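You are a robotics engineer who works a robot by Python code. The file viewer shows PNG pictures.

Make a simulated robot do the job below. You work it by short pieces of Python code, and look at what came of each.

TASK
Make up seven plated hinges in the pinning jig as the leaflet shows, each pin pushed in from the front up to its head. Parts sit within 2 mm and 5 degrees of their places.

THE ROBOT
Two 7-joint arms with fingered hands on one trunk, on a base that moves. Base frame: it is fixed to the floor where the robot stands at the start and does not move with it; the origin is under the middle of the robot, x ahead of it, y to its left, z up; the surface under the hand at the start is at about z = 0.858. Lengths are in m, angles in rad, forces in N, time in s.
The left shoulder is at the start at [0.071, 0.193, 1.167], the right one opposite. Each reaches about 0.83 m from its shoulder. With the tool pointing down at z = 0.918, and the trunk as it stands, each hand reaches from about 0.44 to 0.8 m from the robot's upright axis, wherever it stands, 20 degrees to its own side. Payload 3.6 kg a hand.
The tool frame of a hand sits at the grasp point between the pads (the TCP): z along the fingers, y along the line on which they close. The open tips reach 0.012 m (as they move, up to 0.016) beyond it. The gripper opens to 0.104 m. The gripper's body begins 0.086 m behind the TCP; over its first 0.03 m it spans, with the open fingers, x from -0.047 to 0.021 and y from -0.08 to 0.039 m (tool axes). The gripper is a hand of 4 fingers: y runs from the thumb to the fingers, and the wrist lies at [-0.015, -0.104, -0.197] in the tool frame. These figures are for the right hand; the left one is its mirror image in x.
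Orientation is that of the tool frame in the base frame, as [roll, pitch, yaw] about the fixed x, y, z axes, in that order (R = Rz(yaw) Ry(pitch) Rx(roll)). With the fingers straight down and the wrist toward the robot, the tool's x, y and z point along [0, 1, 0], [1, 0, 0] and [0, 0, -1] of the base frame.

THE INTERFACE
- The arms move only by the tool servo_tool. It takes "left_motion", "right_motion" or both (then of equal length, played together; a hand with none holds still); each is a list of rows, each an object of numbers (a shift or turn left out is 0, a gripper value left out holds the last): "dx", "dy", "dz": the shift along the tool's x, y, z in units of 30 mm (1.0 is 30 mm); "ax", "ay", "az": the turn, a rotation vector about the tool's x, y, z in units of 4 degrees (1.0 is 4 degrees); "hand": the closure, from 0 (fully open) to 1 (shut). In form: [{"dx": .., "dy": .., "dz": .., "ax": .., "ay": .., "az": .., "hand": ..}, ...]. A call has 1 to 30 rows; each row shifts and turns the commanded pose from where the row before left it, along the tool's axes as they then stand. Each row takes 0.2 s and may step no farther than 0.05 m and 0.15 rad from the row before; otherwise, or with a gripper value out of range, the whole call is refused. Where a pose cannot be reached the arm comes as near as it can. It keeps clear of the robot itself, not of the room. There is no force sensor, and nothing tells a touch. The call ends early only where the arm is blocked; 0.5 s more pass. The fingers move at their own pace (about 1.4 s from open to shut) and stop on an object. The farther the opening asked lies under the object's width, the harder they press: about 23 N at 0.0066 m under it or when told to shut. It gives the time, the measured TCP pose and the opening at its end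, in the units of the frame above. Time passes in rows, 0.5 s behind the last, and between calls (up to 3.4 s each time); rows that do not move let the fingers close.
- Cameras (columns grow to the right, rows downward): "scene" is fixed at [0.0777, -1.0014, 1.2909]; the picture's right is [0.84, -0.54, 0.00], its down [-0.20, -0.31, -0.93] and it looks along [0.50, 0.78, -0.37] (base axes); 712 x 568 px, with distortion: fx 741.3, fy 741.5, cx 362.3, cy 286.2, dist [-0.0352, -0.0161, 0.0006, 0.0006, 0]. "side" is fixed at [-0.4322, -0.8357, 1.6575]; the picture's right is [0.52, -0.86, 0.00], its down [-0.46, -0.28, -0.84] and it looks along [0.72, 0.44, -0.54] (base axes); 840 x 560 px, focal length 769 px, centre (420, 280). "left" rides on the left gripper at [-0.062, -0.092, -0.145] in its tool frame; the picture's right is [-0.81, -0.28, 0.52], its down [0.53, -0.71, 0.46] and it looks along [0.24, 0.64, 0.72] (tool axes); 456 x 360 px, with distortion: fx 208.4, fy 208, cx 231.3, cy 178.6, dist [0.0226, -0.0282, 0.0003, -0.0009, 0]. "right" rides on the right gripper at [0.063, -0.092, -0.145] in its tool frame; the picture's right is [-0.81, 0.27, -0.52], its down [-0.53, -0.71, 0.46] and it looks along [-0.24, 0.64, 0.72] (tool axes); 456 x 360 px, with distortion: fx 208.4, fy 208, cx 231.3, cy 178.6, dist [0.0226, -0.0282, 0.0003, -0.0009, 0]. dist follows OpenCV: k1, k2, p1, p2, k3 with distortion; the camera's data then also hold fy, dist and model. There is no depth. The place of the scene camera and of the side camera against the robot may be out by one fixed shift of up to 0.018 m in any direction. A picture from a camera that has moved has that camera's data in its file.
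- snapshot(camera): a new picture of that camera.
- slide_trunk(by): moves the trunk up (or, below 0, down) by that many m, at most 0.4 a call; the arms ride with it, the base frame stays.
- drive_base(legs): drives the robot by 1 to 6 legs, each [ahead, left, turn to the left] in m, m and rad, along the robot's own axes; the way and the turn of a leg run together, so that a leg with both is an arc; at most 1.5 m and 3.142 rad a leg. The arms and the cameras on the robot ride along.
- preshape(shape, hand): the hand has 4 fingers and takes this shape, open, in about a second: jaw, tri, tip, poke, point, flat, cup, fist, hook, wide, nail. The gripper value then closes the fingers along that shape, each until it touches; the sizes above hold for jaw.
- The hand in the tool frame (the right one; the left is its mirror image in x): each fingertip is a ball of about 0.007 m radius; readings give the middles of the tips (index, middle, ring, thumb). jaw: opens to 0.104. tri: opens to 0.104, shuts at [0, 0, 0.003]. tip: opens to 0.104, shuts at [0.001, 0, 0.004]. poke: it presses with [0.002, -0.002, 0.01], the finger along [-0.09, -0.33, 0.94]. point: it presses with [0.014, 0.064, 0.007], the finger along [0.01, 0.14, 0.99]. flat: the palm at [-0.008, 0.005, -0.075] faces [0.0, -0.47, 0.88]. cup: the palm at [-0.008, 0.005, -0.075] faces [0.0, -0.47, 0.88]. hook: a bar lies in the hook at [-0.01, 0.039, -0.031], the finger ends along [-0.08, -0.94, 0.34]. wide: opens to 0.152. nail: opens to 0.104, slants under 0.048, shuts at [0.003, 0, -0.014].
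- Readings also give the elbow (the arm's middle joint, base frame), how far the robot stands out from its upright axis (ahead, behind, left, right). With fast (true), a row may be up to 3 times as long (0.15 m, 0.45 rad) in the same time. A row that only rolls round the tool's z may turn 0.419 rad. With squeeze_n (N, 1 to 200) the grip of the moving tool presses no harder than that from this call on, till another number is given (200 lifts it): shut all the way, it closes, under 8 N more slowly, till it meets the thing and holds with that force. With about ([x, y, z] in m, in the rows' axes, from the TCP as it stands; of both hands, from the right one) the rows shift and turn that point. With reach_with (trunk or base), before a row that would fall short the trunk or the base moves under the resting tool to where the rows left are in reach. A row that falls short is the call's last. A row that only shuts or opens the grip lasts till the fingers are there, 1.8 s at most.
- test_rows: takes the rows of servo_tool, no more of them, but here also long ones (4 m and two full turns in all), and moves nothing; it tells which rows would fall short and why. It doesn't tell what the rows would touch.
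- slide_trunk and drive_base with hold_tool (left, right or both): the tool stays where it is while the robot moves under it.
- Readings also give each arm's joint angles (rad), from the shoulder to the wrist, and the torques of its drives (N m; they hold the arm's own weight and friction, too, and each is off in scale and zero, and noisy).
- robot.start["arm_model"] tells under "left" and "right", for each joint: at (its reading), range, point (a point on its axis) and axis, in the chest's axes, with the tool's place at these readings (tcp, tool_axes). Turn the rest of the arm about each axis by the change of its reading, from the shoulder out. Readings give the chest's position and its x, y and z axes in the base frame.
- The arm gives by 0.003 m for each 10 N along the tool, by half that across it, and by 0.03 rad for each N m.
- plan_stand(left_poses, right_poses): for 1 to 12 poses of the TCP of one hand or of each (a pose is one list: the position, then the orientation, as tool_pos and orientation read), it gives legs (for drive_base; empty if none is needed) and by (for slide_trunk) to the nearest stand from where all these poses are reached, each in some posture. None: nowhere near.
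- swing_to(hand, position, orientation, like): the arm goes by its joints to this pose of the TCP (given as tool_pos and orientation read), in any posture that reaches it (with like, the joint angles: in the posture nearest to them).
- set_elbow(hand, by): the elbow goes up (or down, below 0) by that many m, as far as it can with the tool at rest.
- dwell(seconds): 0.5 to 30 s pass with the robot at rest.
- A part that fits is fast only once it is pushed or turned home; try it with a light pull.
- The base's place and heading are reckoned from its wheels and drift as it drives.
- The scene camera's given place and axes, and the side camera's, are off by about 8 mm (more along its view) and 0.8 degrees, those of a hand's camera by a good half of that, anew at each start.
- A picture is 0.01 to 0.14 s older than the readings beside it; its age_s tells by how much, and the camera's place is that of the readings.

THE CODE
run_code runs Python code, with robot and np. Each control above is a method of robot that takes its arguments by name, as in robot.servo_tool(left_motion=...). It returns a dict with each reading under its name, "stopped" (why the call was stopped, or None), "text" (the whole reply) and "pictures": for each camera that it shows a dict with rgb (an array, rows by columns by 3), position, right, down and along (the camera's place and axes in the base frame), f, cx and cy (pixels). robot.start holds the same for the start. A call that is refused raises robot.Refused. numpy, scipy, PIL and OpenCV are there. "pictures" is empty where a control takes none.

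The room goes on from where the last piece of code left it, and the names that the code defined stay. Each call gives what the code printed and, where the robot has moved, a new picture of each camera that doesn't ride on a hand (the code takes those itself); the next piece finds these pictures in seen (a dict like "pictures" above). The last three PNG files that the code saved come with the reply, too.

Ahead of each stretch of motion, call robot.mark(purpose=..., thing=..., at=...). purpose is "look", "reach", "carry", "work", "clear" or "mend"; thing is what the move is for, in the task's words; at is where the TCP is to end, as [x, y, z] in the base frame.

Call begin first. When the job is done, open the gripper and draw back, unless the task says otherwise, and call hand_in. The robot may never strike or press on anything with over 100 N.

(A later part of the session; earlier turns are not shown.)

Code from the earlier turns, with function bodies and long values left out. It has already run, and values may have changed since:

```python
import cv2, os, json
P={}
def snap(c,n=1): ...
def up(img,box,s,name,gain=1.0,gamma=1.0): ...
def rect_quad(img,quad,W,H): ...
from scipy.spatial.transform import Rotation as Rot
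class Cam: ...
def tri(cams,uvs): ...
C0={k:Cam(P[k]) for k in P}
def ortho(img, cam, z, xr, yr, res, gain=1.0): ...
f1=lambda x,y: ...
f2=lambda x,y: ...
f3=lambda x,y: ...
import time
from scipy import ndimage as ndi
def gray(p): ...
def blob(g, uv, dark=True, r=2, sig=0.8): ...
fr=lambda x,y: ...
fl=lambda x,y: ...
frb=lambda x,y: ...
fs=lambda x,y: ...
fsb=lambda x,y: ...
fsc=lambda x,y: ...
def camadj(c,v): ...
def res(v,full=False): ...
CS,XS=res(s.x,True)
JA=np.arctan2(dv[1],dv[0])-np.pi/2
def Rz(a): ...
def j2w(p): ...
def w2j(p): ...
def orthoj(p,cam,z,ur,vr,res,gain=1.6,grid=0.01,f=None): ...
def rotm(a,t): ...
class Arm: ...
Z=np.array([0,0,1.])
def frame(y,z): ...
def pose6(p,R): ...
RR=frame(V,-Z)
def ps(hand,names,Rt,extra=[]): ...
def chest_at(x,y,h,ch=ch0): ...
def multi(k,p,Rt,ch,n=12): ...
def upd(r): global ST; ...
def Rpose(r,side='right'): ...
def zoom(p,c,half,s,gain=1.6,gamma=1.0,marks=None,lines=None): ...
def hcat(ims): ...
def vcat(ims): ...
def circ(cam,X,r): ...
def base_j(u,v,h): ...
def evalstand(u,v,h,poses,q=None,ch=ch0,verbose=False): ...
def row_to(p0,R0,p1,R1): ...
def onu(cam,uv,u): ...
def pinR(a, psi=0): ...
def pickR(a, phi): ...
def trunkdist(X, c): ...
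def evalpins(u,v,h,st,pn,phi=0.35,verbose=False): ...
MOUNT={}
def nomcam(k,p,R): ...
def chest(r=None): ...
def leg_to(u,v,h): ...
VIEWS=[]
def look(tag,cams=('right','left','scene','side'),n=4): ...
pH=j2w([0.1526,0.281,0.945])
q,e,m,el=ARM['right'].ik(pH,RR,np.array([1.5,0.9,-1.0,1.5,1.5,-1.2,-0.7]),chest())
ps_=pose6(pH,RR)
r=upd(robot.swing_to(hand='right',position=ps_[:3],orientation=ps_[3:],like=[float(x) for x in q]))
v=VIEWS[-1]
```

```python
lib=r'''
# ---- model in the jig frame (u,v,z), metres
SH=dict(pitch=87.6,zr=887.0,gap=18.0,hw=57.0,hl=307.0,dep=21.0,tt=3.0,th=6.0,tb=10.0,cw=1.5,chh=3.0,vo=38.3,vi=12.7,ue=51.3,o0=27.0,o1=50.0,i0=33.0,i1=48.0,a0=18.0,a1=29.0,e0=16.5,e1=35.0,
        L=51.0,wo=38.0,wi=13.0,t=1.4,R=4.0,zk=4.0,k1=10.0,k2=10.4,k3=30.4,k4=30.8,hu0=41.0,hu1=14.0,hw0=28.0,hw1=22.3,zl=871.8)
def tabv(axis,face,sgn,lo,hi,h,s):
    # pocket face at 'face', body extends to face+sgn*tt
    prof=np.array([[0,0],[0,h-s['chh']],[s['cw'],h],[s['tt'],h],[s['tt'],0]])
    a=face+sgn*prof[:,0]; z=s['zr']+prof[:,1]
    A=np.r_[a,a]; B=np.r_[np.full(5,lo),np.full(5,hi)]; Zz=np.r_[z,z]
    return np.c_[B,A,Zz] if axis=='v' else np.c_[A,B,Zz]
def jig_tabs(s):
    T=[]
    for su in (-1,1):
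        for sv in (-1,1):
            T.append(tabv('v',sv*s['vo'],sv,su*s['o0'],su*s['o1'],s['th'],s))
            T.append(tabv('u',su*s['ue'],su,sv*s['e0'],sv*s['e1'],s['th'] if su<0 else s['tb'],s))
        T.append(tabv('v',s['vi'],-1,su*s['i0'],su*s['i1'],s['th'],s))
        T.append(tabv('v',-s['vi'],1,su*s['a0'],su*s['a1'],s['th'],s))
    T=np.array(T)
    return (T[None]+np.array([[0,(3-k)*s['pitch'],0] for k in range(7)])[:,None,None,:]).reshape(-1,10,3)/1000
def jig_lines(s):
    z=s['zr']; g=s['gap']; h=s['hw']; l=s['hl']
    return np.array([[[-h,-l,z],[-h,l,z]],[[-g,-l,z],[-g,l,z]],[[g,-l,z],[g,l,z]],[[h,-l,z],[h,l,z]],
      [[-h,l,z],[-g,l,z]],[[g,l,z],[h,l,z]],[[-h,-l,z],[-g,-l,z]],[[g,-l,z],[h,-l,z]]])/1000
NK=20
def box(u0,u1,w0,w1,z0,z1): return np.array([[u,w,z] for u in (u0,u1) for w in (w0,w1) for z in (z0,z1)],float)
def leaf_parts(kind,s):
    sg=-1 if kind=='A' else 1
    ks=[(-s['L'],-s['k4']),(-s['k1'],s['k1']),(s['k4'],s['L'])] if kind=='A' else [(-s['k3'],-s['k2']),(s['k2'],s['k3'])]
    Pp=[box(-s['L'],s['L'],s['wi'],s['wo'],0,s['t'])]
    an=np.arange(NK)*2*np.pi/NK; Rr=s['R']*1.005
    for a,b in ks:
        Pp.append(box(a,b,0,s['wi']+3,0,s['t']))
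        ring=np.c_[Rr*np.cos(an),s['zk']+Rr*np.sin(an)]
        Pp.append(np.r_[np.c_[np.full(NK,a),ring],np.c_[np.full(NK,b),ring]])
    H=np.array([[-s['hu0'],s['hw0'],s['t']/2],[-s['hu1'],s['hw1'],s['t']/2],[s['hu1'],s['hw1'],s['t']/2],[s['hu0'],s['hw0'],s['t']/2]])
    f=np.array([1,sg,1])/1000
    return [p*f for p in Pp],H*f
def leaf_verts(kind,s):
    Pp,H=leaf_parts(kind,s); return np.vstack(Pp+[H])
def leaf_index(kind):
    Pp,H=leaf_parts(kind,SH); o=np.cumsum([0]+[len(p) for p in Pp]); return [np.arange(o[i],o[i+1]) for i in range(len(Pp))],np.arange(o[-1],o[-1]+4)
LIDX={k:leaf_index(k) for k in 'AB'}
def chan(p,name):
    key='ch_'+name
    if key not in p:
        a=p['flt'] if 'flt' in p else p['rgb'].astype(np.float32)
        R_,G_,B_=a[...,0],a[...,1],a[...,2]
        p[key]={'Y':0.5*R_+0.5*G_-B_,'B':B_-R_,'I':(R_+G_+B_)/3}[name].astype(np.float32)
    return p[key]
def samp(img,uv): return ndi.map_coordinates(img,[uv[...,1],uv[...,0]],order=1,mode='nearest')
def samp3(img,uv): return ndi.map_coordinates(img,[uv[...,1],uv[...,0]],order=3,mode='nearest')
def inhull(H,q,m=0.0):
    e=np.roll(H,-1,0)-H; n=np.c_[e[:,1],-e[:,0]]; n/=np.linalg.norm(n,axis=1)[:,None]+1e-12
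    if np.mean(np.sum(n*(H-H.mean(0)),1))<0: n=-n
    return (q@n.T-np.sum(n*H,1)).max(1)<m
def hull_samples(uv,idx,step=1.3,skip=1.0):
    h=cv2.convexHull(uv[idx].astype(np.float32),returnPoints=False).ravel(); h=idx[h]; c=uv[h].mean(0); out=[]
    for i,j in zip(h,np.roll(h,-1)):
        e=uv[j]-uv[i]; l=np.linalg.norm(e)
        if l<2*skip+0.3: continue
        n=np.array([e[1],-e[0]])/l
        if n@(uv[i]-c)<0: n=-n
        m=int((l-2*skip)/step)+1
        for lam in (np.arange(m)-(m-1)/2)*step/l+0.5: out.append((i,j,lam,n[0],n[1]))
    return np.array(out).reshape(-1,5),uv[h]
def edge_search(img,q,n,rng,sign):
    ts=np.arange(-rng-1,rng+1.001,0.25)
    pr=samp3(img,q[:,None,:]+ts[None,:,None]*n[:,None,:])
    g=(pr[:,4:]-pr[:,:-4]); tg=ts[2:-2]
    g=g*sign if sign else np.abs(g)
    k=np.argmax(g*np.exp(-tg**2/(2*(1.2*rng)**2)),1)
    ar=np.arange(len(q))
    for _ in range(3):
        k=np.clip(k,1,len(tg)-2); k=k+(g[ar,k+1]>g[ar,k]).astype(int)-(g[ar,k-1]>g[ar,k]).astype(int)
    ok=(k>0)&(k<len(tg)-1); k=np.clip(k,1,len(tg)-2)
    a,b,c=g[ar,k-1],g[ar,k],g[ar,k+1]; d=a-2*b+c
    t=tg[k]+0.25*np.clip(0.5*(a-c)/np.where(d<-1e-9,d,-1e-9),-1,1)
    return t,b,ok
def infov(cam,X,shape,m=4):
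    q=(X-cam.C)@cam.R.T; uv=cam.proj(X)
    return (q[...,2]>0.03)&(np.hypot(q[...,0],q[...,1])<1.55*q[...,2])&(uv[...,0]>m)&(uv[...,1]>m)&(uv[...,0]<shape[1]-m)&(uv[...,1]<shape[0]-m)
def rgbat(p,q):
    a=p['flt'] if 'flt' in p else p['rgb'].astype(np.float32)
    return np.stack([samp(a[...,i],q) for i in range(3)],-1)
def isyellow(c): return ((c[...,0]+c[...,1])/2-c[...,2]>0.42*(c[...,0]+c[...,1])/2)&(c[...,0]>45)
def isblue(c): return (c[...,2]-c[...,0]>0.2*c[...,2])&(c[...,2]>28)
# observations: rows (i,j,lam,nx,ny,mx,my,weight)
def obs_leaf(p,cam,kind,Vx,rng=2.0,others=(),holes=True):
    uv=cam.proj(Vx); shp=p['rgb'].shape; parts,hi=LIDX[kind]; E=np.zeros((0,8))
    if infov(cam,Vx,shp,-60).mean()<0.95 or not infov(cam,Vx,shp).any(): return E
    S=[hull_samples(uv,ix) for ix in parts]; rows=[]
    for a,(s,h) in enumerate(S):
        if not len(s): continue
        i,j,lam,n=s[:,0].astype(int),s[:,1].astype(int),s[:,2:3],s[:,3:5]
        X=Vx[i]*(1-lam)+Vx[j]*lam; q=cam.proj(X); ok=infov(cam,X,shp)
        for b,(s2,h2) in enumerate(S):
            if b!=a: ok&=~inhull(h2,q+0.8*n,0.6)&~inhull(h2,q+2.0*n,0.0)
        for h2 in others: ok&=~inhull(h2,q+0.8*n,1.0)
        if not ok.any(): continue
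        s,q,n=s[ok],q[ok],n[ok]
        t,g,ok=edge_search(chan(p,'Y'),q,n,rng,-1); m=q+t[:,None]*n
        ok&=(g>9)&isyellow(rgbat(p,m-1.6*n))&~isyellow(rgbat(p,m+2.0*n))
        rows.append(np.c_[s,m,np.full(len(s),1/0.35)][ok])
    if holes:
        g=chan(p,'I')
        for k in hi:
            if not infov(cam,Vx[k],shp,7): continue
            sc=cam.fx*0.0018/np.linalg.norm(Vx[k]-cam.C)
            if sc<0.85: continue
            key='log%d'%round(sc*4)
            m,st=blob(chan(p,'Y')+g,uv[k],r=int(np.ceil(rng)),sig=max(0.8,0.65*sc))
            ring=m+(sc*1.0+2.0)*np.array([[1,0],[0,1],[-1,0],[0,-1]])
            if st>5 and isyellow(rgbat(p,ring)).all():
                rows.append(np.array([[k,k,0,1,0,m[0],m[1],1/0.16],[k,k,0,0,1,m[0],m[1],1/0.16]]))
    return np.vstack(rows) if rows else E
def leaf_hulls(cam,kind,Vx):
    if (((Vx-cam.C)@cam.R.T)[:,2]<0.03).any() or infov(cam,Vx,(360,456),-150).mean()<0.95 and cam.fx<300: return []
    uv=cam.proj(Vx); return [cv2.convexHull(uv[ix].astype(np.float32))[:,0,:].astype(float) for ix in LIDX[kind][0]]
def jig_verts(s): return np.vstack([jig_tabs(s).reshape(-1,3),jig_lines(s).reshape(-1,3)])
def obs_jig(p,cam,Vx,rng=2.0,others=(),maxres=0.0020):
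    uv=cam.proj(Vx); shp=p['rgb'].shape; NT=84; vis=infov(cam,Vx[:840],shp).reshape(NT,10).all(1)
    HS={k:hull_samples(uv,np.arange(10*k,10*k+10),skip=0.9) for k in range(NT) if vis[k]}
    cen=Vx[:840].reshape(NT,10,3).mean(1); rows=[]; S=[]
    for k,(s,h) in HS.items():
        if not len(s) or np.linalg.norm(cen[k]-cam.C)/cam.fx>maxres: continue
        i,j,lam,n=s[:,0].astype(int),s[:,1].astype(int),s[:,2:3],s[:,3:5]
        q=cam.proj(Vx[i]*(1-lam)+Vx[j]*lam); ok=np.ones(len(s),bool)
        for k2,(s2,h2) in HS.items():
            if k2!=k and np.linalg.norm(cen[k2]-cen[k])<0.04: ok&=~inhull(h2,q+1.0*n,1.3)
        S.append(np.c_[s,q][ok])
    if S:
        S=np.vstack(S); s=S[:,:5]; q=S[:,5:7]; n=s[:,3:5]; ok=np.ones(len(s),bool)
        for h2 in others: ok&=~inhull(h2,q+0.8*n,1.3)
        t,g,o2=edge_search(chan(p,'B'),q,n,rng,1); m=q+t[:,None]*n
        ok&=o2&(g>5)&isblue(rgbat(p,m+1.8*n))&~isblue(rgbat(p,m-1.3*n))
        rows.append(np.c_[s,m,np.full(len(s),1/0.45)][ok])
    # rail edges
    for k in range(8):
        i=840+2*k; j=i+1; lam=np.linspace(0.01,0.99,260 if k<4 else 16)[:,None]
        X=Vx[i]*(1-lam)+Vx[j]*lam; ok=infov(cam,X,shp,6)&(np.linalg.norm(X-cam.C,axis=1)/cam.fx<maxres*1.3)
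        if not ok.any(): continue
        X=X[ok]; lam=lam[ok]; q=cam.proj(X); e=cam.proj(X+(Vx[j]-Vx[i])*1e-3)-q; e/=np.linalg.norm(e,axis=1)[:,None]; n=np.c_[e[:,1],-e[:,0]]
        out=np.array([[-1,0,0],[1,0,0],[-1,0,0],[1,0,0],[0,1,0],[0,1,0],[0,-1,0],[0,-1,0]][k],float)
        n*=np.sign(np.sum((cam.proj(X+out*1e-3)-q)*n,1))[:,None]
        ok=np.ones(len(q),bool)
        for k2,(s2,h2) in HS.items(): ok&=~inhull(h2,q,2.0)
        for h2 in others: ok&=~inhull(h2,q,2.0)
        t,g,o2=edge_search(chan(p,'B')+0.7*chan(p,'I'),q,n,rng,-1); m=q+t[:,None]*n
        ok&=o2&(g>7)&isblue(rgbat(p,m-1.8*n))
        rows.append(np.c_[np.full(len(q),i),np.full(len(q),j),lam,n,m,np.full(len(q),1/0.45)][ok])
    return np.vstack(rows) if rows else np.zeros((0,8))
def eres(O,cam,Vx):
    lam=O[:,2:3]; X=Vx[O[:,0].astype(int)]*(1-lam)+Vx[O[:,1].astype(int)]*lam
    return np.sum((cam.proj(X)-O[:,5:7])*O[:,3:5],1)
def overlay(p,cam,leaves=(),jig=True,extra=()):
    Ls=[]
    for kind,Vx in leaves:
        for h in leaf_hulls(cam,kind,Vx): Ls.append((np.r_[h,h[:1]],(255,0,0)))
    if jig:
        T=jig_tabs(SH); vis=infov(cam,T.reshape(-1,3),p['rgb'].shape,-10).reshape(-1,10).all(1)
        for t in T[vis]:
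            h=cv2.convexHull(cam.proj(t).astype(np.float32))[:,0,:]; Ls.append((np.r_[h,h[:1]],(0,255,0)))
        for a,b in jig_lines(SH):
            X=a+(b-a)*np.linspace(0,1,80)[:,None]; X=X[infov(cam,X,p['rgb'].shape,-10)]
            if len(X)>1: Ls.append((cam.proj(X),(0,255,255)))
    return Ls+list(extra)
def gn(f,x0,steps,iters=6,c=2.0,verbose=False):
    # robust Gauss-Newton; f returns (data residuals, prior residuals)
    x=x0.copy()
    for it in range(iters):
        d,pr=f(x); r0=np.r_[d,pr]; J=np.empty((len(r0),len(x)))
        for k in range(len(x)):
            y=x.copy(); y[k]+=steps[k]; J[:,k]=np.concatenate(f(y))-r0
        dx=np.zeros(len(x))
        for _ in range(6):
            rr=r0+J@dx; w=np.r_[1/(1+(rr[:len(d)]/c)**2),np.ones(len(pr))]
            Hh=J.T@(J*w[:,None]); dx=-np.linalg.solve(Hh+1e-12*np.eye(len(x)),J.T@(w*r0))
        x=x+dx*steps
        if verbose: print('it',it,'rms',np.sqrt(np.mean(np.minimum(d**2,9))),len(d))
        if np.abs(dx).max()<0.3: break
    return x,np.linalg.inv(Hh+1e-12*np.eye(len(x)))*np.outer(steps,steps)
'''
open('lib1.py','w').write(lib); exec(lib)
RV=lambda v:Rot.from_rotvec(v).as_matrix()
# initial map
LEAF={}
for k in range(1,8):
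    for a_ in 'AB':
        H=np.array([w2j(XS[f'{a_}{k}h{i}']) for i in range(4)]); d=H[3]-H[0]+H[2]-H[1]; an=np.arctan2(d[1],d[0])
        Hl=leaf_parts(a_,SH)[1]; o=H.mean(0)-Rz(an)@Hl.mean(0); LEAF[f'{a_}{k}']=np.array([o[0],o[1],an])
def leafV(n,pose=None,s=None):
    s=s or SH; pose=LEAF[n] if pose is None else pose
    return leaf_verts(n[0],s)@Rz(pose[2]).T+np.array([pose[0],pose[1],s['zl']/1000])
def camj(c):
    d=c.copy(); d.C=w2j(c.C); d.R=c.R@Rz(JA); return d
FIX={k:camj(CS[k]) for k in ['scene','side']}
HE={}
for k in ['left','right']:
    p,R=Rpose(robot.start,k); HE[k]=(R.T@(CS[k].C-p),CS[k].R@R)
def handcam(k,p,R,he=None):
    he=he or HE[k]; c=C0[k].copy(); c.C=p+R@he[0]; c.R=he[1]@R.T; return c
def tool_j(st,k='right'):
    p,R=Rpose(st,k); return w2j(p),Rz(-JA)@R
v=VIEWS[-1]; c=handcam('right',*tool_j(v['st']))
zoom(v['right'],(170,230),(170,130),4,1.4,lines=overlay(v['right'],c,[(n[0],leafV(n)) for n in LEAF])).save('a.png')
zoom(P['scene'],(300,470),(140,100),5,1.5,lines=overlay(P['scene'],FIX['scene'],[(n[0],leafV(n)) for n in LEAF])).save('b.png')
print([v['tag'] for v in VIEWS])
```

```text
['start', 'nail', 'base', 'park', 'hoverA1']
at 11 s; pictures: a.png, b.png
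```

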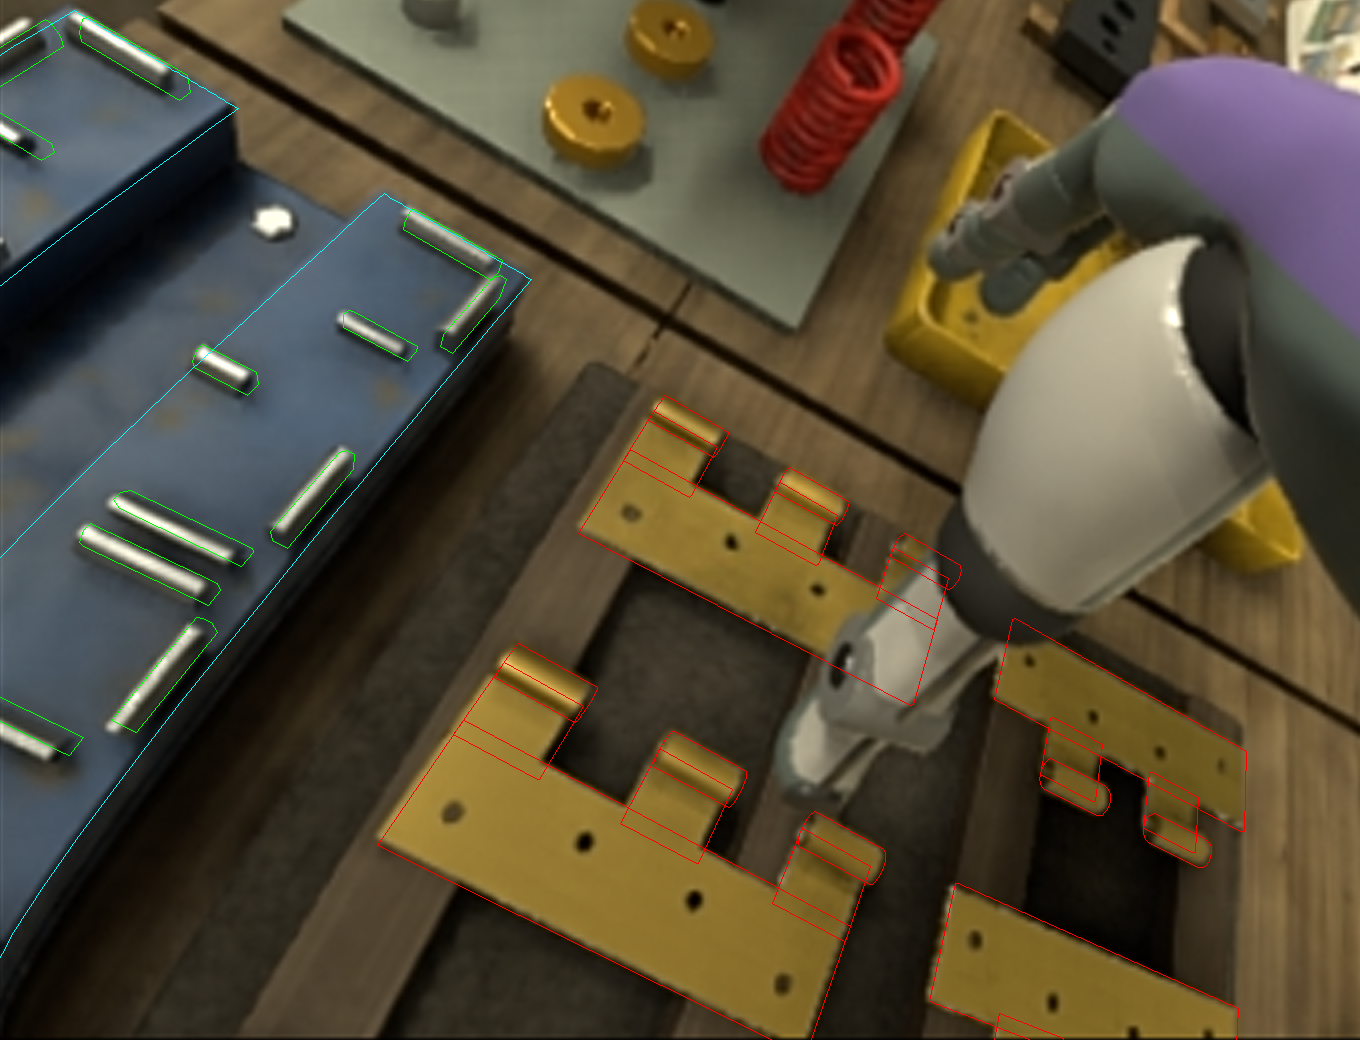

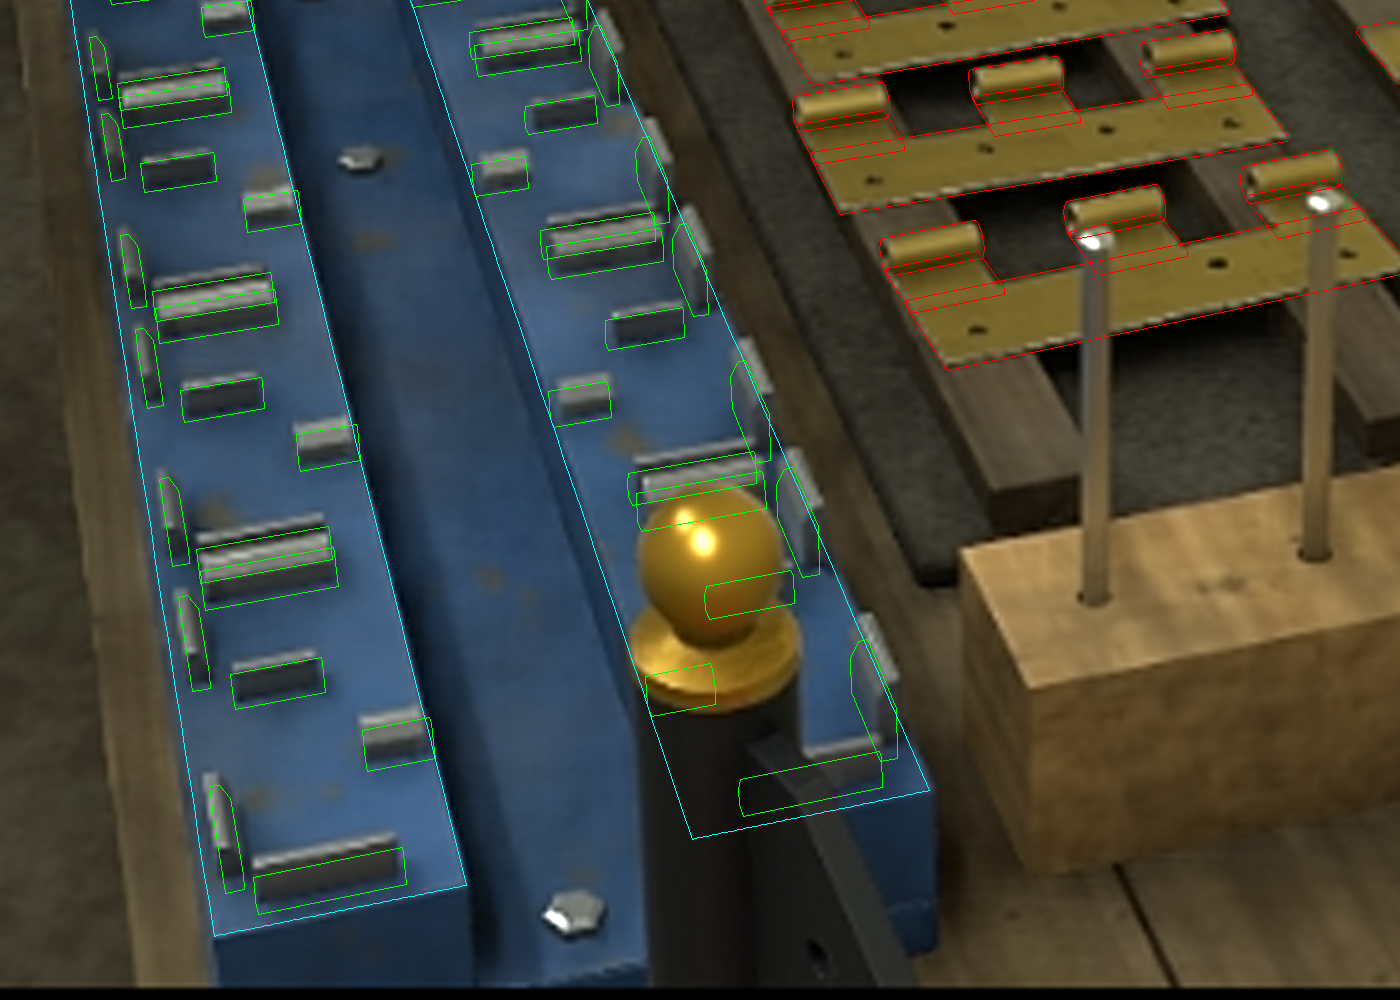

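```python
SH.update(pitch=87.2,th=6.5,tb=12.5,zr=887.3)
ODO={0:np.zeros(6),1:np.zeros(6)}
def tool_map(st,k,odo):
    p,R=tool_j(st,k); Ro=RV(odo[3:]); piv=np.array([0,0,0.887]); return Ro@(p-piv)+piv+odo[:3],Ro@R
BV=[dict(v=0,c='scene'),dict(v=0,c='side'),dict(v=0,c='left',s=0),dict(v=0,c='right',s=0),dict(v=2,c='left',s=1),dict(v=2,c='right',s=1),dict(v=3,c='left',s=1),dict(v=4,c='right',s=1)]
for b in BV: b['d']=np.zeros(6); b['leaves']=list(LEAF)
HEd={k:np.zeros(6) for k in HE}; FXd={k:np.zeros(6) for k in FIX}
FIX0={k:camj(C0[k]) for k in FIX}
for k in FIX: FXd[k]=np.r_[FIX[k].C-FIX0[k].C,Rot.from_matrix(FIX[k].R@FIX0[k].R.T).as_rotvec()]
for k in HE: HEd[k]=np.r_[HE[k][0]-MOUNT[k][0],Rot.from_matrix(HE[k][1]@MOUNT[k][1].T).as_rotvec()]
def he_of(k,d): return (MOUNT[k][0]+d[:3],RV(d[3:])@MOUNT[k][1])
def bcam(b,hed,fxd,odo,d):
    if b['c'] in FIX: return camadj(FIX0[b['c']],fxd[b['c']])
    p,R=tool_map(VIEWS[b['v']]['st'],b['c'],odo[b['s']])
    return handcam(b['c'],p+d[:3],RV(d[3:])@R,he_of(b['c'],hed[b['c']]))
EXTRA=[]   # extra residual hooks
def run_ba(rng,shape_keys,iters=2):
    ln=list(LEAF); JV=jig_verts(SH)
    for b in BV:
        cam=bcam(b,HEd,FXd,ODO,b['d']); p=VIEWS[b['v']][b['c']]
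        b['oj']=obs_jig(p,cam,JV,rng); b['ol']={}
        for n in b['leaves']:
            Vx=leafV(n)
            if np.linalg.norm(Vx.mean(0)-cam.C)/cam.fx>0.0026: continue
            o=obs_leaf(p,cam,n[0],Vx,rng)
            if len(o): b['ol'][n]=o
    hb=[b for b in BV if b['c'] in HE]; sk=list(ODO)
    x0=np.r_[[SH[k] for k in shape_keys],np.ravel([LEAF[n] for n in ln]),HEd['left'],HEd['right'],FXd['scene'],FXd['side'],np.ravel([ODO[k] for k in sk]),np.ravel([b['d'] for b in hb])]
    s6=[1e-4]*3+[5e-4]*3
    steps=np.r_[[0.1]*len(shape_keys),[1e-4,1e-4,1e-3]*len(ln),s6*(4+len(sk)+len(hb))]
    SH0=dict(SH)
    def unpack(x):
        s=dict(SH); i=len(shape_keys); s.update(zip(shape_keys,x[:i])); lf=dict(zip(ln,x[i:i+3*len(ln)].reshape(-1,3))); i+=3*len(ln)
        y=x[i:].reshape(-1,6); return s,lf,{'left':y[0],'right':y[1]},{'scene':y[2],'side':y[3]},dict(zip(sk,y[4:4+len(sk)])),y[4+len(sk):]
    def f(x):
        s,lf,hed,fxd,odo,ds=unpack(x); JV=jig_verts(s); LV0={k:leaf_verts(k,s) for k in 'AB'}
        LV={n:LV0[n[0]]@rotm(Z,lf[n][2]).T+np.array([lf[n][0],lf[n][1],s['zl']/1000]) for n in ln}; D=[]; i=0
        for b in BV:
            d=None
            if b['c'] in HE: d=ds[i]; i+=1
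            cam=bcam(b,hed,fxd,odo,d); D.append(eres(b['oj'],cam,JV)*b['oj'][:,7])
            for n,o in b['ol'].items(): D.append(eres(o,cam,LV[n])*o[:,7])
        k=3.0  # priors weighted up since edge errors are correlated
        pr=[np.array([(s[q]-SH0[q])/1.0 for q in shape_keys])]
        for c in hed: pr.append(k*hed[c]/np.array([.003]*3+[.005]*3))
        for c in fxd: pr.append(k*fxd[c]/np.array([.012]*3+[.009]*3))
        pr.append(k*odo[0]/np.array([.01,.01,1e-5,5e-4,5e-4,.02]))
        for q in sk[1:]: pr.append(k*(odo[q]-odo[0])/np.array([.003,.003,2e-4,5e-4,5e-4,.005]))
        pr.append(k*(ds/np.array([.0004]*3+[.0015]*3)).ravel())
        for h in EXTRA: pr.append(h(hed,fxd,odo))
        return np.concatenate(D),np.concatenate(pr)
    x,cov=gn(f,x0,steps,iters,verbose=True)
    s,lf,hed,fxd,odo,ds=unpack(x); SH.update({k:float(s[k]) for k in s}); LEAF.update(lf); HEd.update(hed); FXd.update(fxd); ODO.update(odo)
    for b,d in zip(hb,ds): b['d']=d
    for k in HE: HE[k]=he_of(k,HEd[k])
    for k in FIX: FIX[k]=camadj(FIX0[k],FXd[k])
    return cov
t0=time.time()
run_ba(3.0,['pitch','zr','zl','th','tb','ue','vo','hl'],1); print(time.time()-t0)
allk=[k for k in SH if k not in('dep','cw','chh')]
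run_ba(2.0,allk,1); cov=run_ba(1.5,allk,1); print(time.time()-t0)
print({k:round(x,2) for k,x in SH.items()})
np.set_printoptions(suppress=True,linewidth=170)
print({k:np.round(x*1000,2) for k,x in HEd.items()},{k:np.round(x*1000,2) for k,x in FXd.items()},{k:np.round(x*1000,2) for k,x in ODO.items()})
for b in BV: print(b['v'],b['c'],np.round(b['d']*1000,2),len(b['oj']),sum(len(o) for o in b['ol'].values()))
v=VIEWS[4]; c=bcam(BV[-1],HEd,FXd,ODO,BV[-1]['d'])
zoom(v['right'],(130,230),(130,130),5,1.4,lines=overlay(v['right'],c,[(n[0],leafV(n)) for n in LEAF])).save('a.png')
zoom(P['scene'],(300,470),(140,100),5,1.5,lines=overlay(P['scene'],FIX['scene'],[(n[0],leafV(n)) for n in LEAF])).save('b.png')
```

```text
it 0 rms 1.7391566670313254 11546
11.714465618133545
it 0 rms 1.0753563668029327 11711
it 0 rms 0.7355373701964844 11814
38.63535237312317
{'pitch': 87.39, 'zr': 885.52, 'gap': 18.09, 'hw': 58.03, 'hl': 308.96, 'dep': 21.0, 'tt': 3.47, 'th': 7.26, 'tb': 12.38, 'cw': 1.5, 'chh': 3.0, 'vo': 37.73, 'vi': 12.6, 'ue': 51.67, 'o0': 28.17, 'o1': 49.9, 'i0': 34.24, 'i1': 47.79, 'a0': 19.92, 'a1': 29.39, 'e0': 16.15, 'e1': 33.88, 'L': 51.2, 'wo': 37.16, 'wi': 12.84, 't': 0.11, 'R': 4.14, 'zk': 2.83, 'k1': 10.07, 'k2': 9.79, 'k3': 30.13, 'k4': 31.4, 'hu0': 41.16, 'hu1': 14.09, 'hw0': 27.95, 'hw1': 22.06, 'zl': 870.77}
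{'left': array([-4.27,  3.29,  0.41,  2.3 , -5.84, -3.34]), 'right': array([-2.42, -2.65, -1.07,  2.25, -3.4 , -2.69])} {'scene': array([  3.38,   5.47,  -8.15, -11.47,  14.11,   0.2 ]), 'side': array([ -6.67, -10.39, -13.27,  -2.01,  10.18,  -3.61])} {0: array([ 0.19,  2.98,  0.  , -0.07,  0.22,  2.51]), 1: array([-1.36,  2.24,  0.01, -0.23,  0.34, -1.16])}
0 scene [0. 0. 0. 0. 0. 0.] 1622 1394
0 side [0. 0. 0. 0. 0. 0.] 1304 966
0 left [-0.14  0.36 -0.04  1.31  0.98  0.38] 219 726
0 right [ 0.17 -0.34  0.01  0.19 -0.03 -1.03] 1049 716
2 left [ 0.31 -0.14 -0.12 -0.34 -0.3  -0.19] 144 609
2 right [-0.15  0.3   0.13 -0.15 -0.16  0.13] 736 976
3 left [-0.19 -0.04  0.17 -0.7   0.67 -0.55] 474 150
4 right [ 0.01 -0.14 -0.13 -0.02  0.02  0.59] 154 575
at 11 s; pictures: a.png, b.png
```

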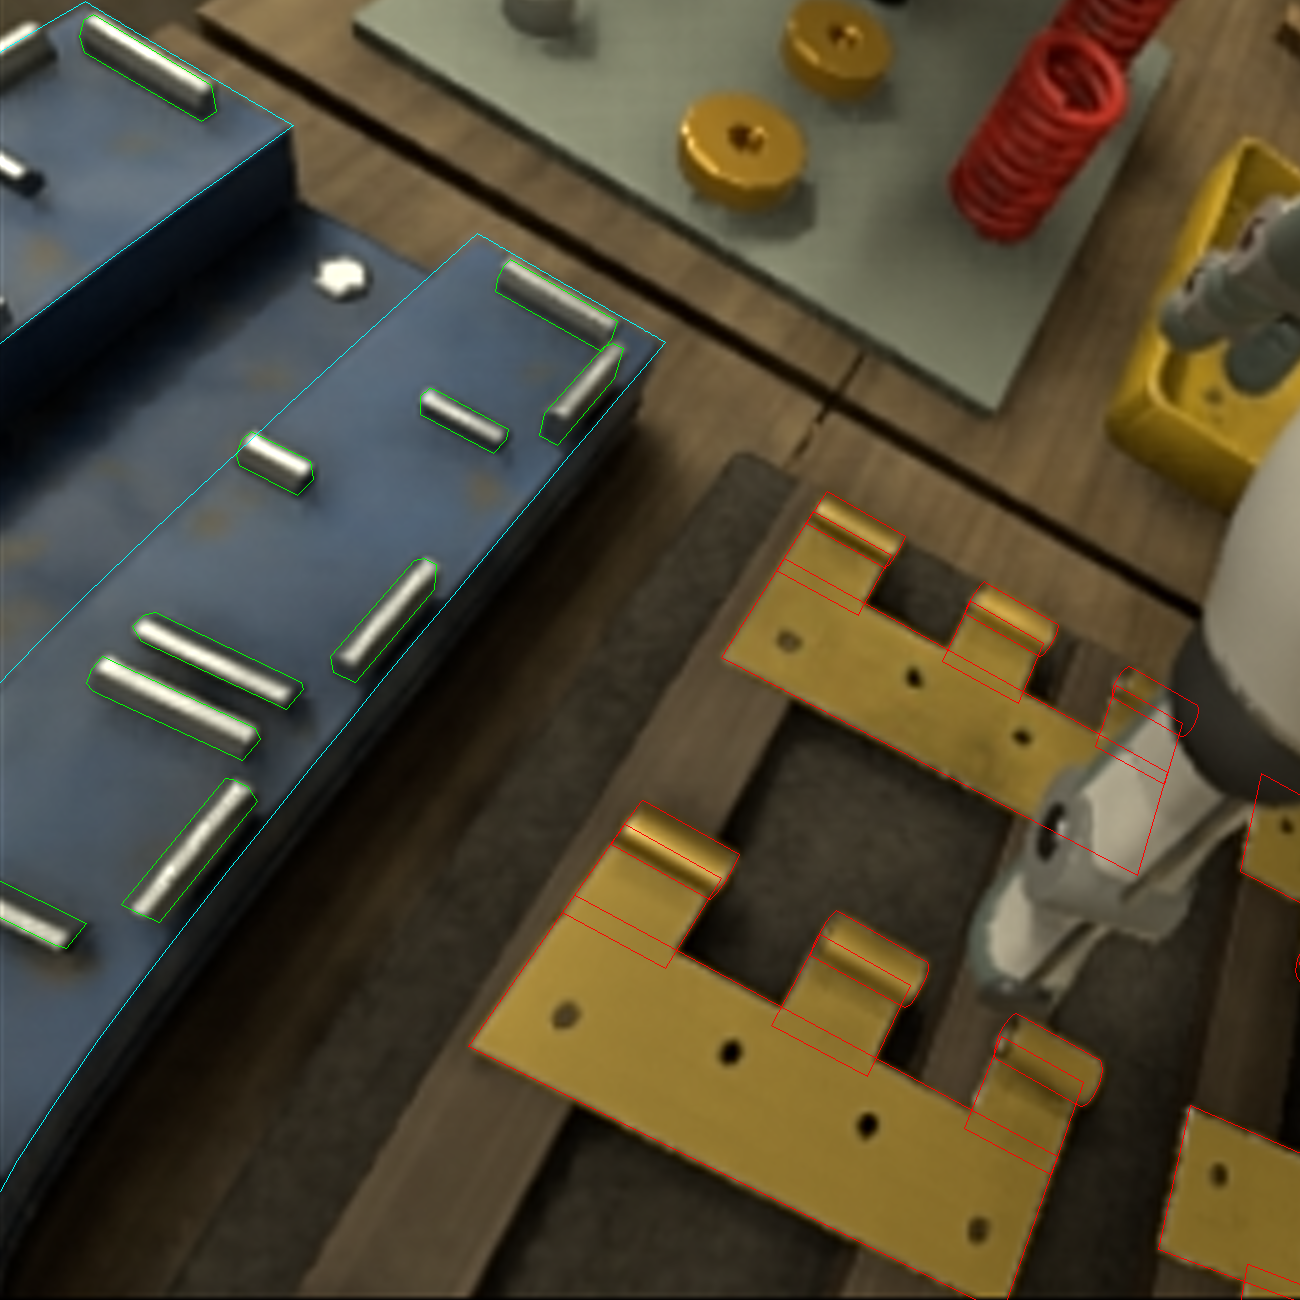

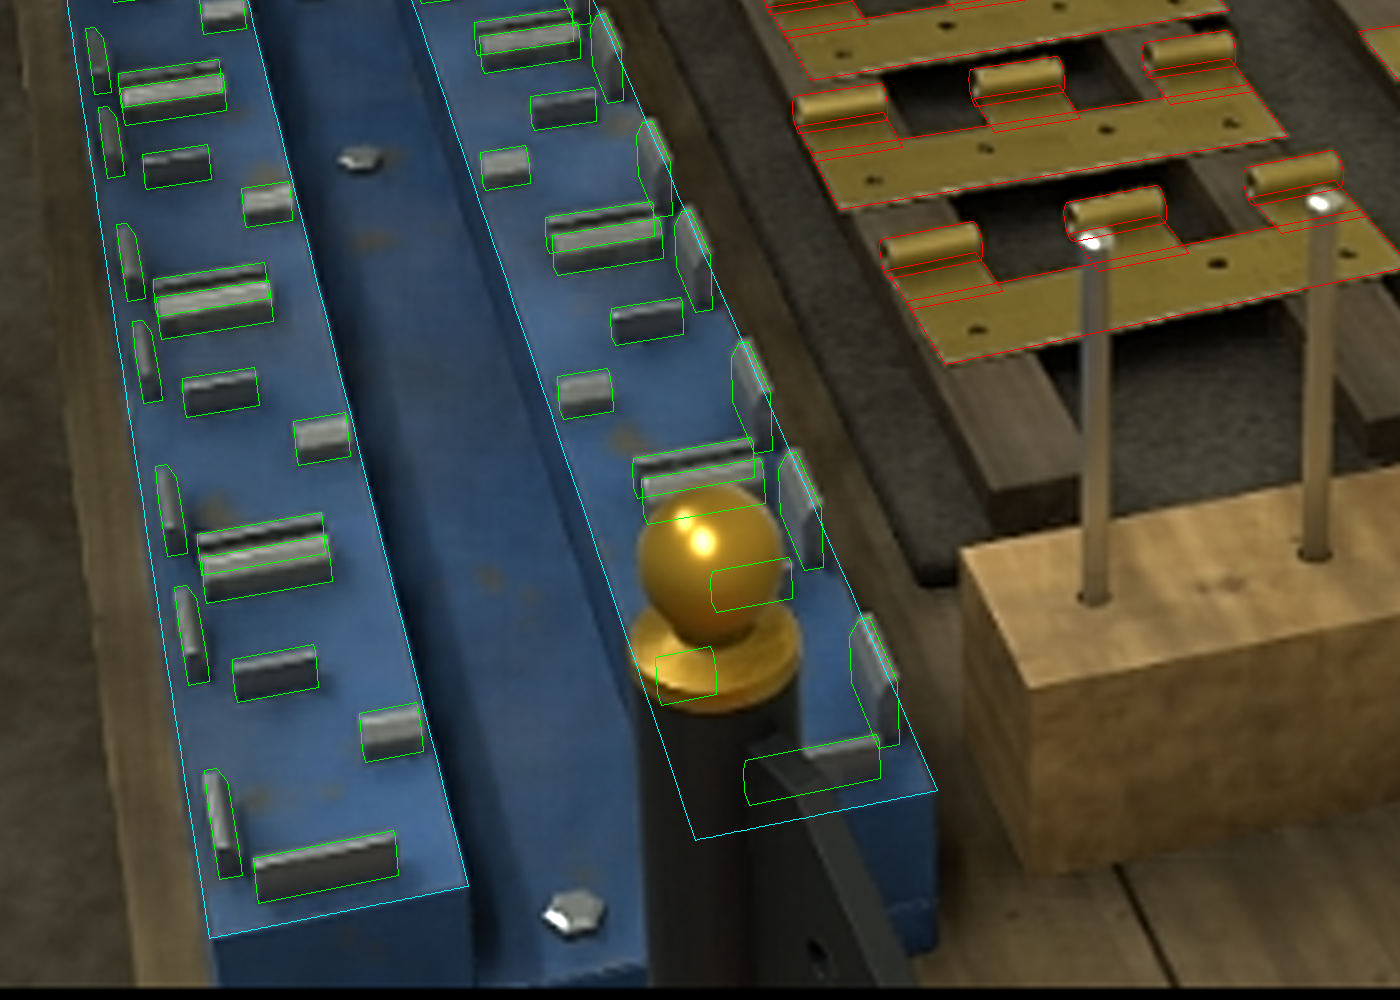

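```python
def tips_map(st,k,odo,d=None):
    p,R=tool_map(st,k,odo)
    if d is not None: p=p+d[:3]; R=RV(d[3:])@R
    return np.array(st[k+'_fingertips'])@R.T+p,p,R
RT=[0.0063,0.0063,0.006,0.0077]
def tipview(vi,cam,s,idx,half=22,sc=10,gain=1.8,hand='right'):
    v=VIEWS[vi]; T,p,R=tips_map(v['st'],hand,ODO[s])
    c=FIX[cam] if cam in FIX else handcam(cam,*tool_map(v['st'],cam,ODO[s]))
    return zoom(v[cam],c.proj(T[idx[0]]),half,sc,gain,0.9,lines=[circ(c,T[i],RT[i]) for i in idx])
vcat([hcat([tipview(0,'right',0,[3]),tipview(1,'right',0,[3]),tipview(4,'right',1,[3])]),hcat([tipview(0,'right',0,[0,1]),tipview(1,'right',0,[0]),tipview(4,'right',1,[0,1])]),
 hcat([tipview(0,'left',0,[3],hand='left'),tipview(0,'left',0,[0,1,2],hand='left'),tipview(4,'left',1,[3])])]).save('a.png')
vcat([hcat([tipview(0,'scene',0,[3]),tipview(1,'scene',0,[3]),tipview(3,'scene',1,[3])]),hcat([tipview(0,'scene',0,[1,0,2]),tipview(1,'scene',0,[0]),tipview(3,'scene',1,[1,0])]),
 hcat([tipview(0,'side',0,[3]),tipview(0,'side',0,[1,0,2]),tipview(3,'scene',1,[3],hand='left')])]).save('b.png')
```

```text
at 11 s; pictures: a.png, b.png
```

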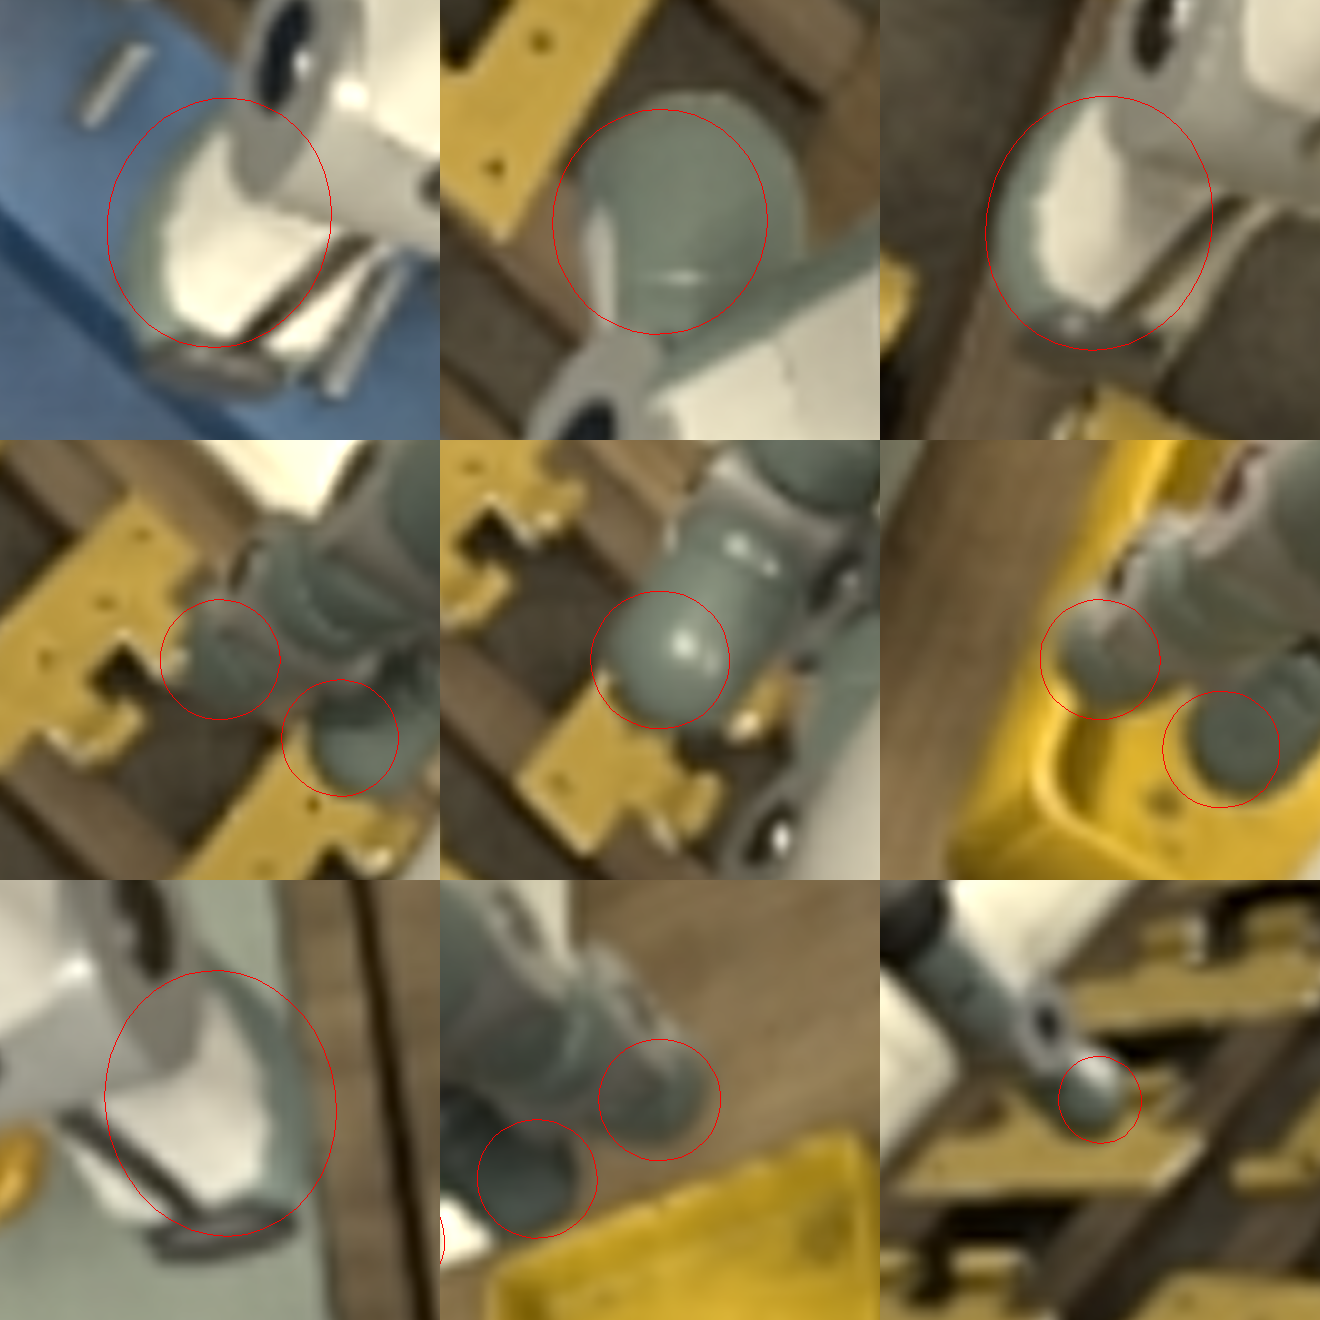

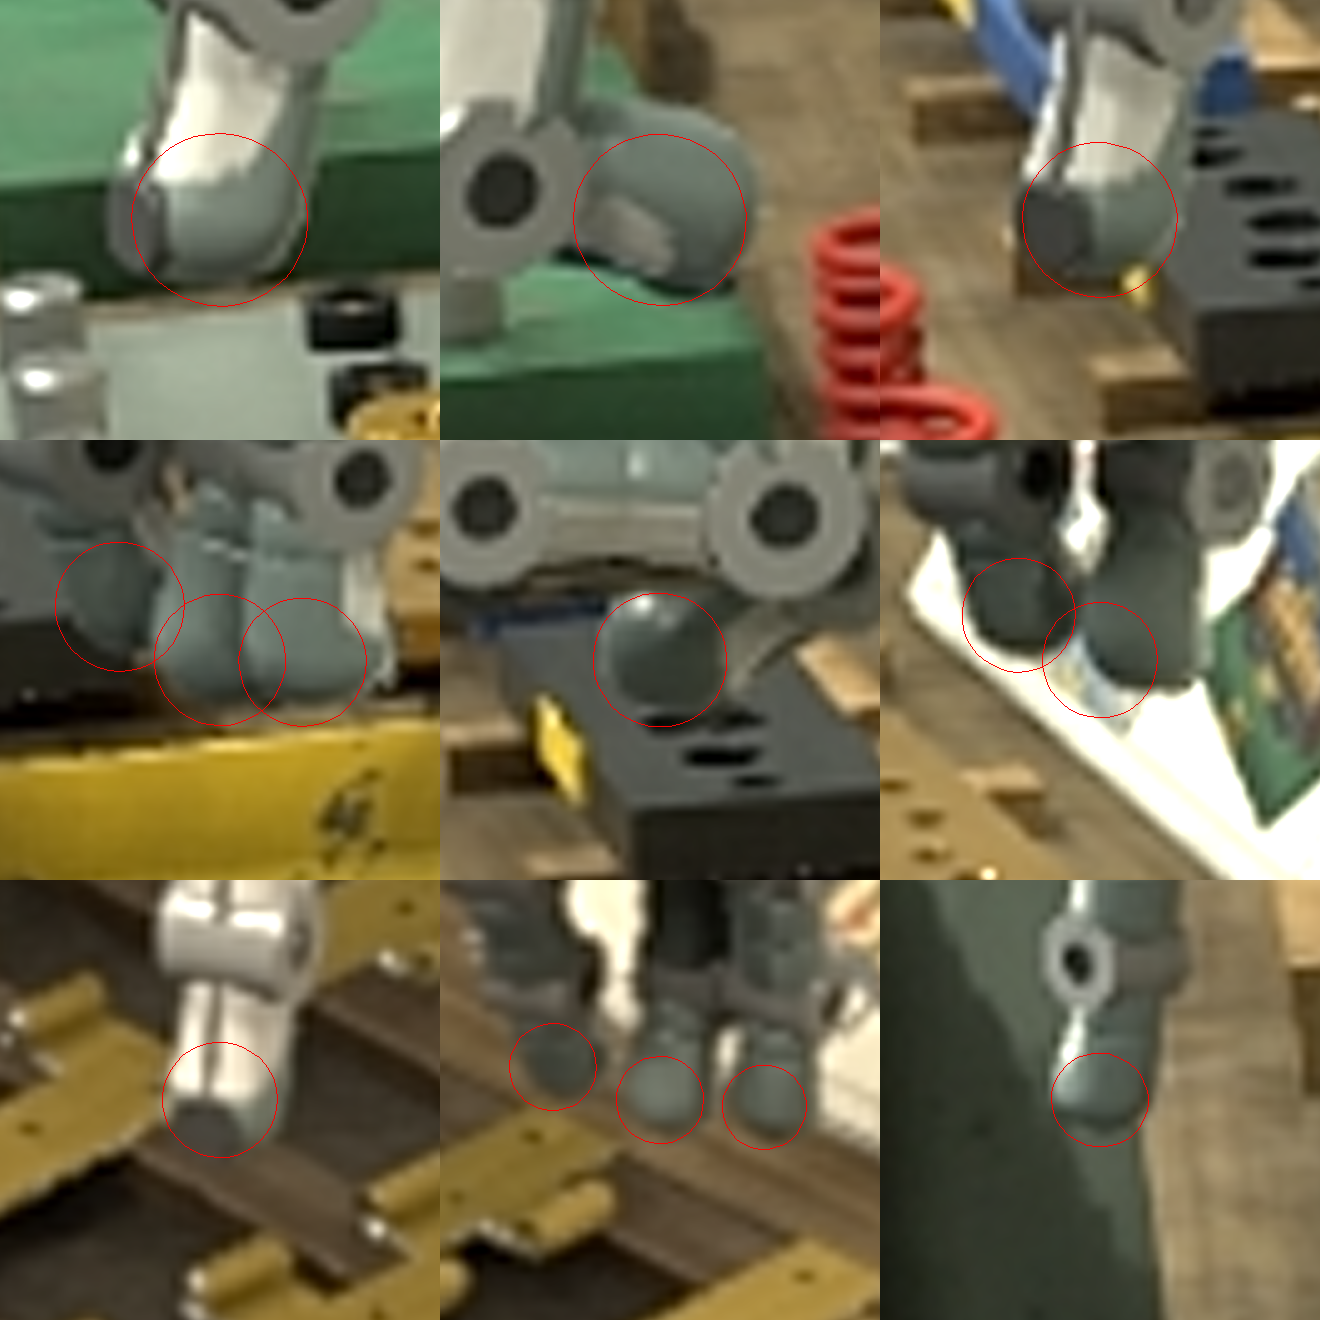

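```python
TIPOBS=[]
def addtip(vi,cam,s,i,off,hand='right'):
    v=VIEWS[vi]; T,p,R=tips_map(v['st'],hand,ODO[s]); c=FIX[cam] if cam in FIX else handcam(cam,*tool_map(v['st'],cam,ODO[s]))
    TIPOBS.append((vi,cam,s,i,hand,c.proj(T[i])+np.array(off)))
for a in [(0,'right',0,3,(2.3,.8)),(0,'right',0,0,(2.3,-.3)),(0,'right',0,1,(2.8,0)),(1,'right',0,3,(3.3,-1.9)),(1,'right',0,0,(1.8,-.2)),(4,'right',1,3,(1.0,.3)),(4,'right',1,0,(1.7,-.8)),(4,'right',1,1,(2.5,-1.2)),
 (0,'scene',0,3,(0,-2.7)),(1,'scene',0,3,(1.2,-2.4)),(3,'scene',1,3,(0,-1.8)),(0,'scene',0,0,(1.3,-1.2)),(0,'scene',0,1,(0,-2)),(0,'scene',0,2,(0,-2)),(1,'scene',0,0,(0,-.8)),(3,'scene',1,0,(.8,-1.6)),
 (0,'side',0,3,(0.3,-0.8)),(0,'side',0,0,(0.5,-0.7)),(0,'side',0,1,(0.2,-1.1)),(0,'side',0,2,(0.3,-1.3)),(4,'left',1,3,(-1.2,-.6)),
 (0,'left',0,3,(-2.0,0),'left'),(0,'left',0,0,(-1.6,-1.2),'left'),(0,'left',0,1,(-1.5,-.7),'left'),(3,'scene',1,3,(0,-1.5),'left')]: addtip(*a)
def tiphook(hed,fxd,odo):
    r=[]
    for vi,cam,s,i,hand,m in TIPOBS:
        v=VIEWS[vi]; T,p,R=tips_map(v['st'],hand,odo[s])
        c=camadj(FIX0[cam],fxd[cam]) if cam in FIX else handcam(cam,*tool_map(v['st'],cam,odo[s]),he_of(cam,hed[cam]))
        r.append(3*(c.proj(T[i])-m)/0.8)
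    return np.concatenate(r)
EXTRA[:]=[tiphook]
cov=run_ba(1.5,allk,2)
print({k:round(x,2) for k,x in SH.items()})
print({k:np.round(x*1000,2) for k,x in HEd.items()},{k:np.round(x*1000,2) for k,x in FXd.items()},{k:np.round(x*1000,2) for k,x in ODO.items()})
for b in BV: print(b['v'],b['c'],np.round(b['d']*1000,2))
print(np.round(tiphook(HEd,FXd,ODO).reshape(-1,2)*0.8/3,1).tolist())
for n in LEAF: print(n,np.round(LEAF[n][:2]*1000,1),round(np.degrees(LEAF[n][2]),2))
```

```text
it 0 rms 0.7312050970678714 11794
it 1 rms 0.7317450030470887 11794
{'pitch': 87.23, 'zr': 883.86, 'gap': 18.06, 'hw': 57.94, 'hl': 308.41, 'dep': 21.0, 'tt': 3.47, 'th': 7.25, 'tb': 12.38, 'cw': 1.5, 'chh': 3.0, 'vo': 37.66, 'vi': 12.58, 'ue': 51.58, 'o0': 28.13, 'o1': 49.8, 'i0': 34.19, 'i1': 47.72, 'a0': 19.89, 'a1': 29.35, 'e0': 16.12, 'e1': 33.82, 'L': 51.11, 'wo': 37.1, 'wi': 12.82, 't': 0.11, 'R': 4.13, 'zk': 2.83, 'k1': 10.06, 'k2': 9.78, 'k3': 30.06, 'k4': 31.34, 'hu0': 41.09, 'hu1': 14.06, 'hw0': 27.9, 'hw1': 22.02, 'zl': 869.14}
{'left': array([-4.76,  3.21,  2.63,  3.15, -5.11, -3.79]), 'right': array([-1.75, -2.67,  1.25,  2.06, -3.36, -2.  ])} {'scene': array([  3.46,   6.77, -10.34, -11.34,  14.07,   0.29]), 'side': array([ -5.68,  -9.  , -16.04,  -1.88,  10.1 ,  -3.6 ])} {0: array([0.46, 2.64, 0.  , 0.01, 0.24, 2.12]), 1: array([-1.08,  1.91,  0.06, -0.07,  0.33, -1.69])}
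0 scene [0. 0. 0. 0. 0. 0.]
0 side [0. 0. 0. 0. 0. 0.]
0 left [-0.18  0.41 -0.07  1.46  1.14  0.46]
0 right [ 0.2  -0.43  0.06  0.17 -0.21 -1.32]
2 left [ 0.21 -0.1  -0.14 -0.21  0.05 -0.14]
2 right [-0.11  0.23  0.13 -0.22 -0.22  0.01]
3 left [-0.17 -0.05  0.22 -1.16  0.59 -0.38]
4 right [ 0.09 -0.09  0.02 -0.02  0.03  0.44]
[[-0.1, -0.7], [-0.6, -0.4], [-1.0, -0.6], [-0.9, 1.6], [0.3, -0.5], [1.2, -0.2], [0.0, 0.1], [-0.7, 0.6], [0.1, 0.8], [-1.0, 0.4], [0.3, -0.0], [-0.9, -0.6], [0.5, 0.2], [0.5, 0.1], [0.4, -1.1], [-0.2, -0.1], [0.1, -0.3], [-0.0, -0.4], [0.3, -0.0], [0.2, 0.2], [0.4, -0.3], [0.1, -0.2], [0.1, 0.2], [0.0, -0.2], [0.1, 0.3]]
A1 [153.3 298. ] -0.73
B1 [280.8 259. ] -0.01
A2 [153.5 224.1] -4.51
B2 [280.9 186.9] 0.02
A3 [148.6 151.7] 0.42
B3 [280.6 114.8] 0.04
A4 [153.9  65. ] -3.36
B4 [280.8  42.7] 0.06
A5 [152.6  -9.8] 1.75
B5 [280.8 -29.4] 0.05
A6 [145.4 -68. ] 0.14
B6 [ 280.9 -101.7] -0.02
A7 [ 148.4 -129. ] 3.25
B7 [ 280.8 -174. ] -0.06
at 11 s; pictures: none, as the robot has not moved
```

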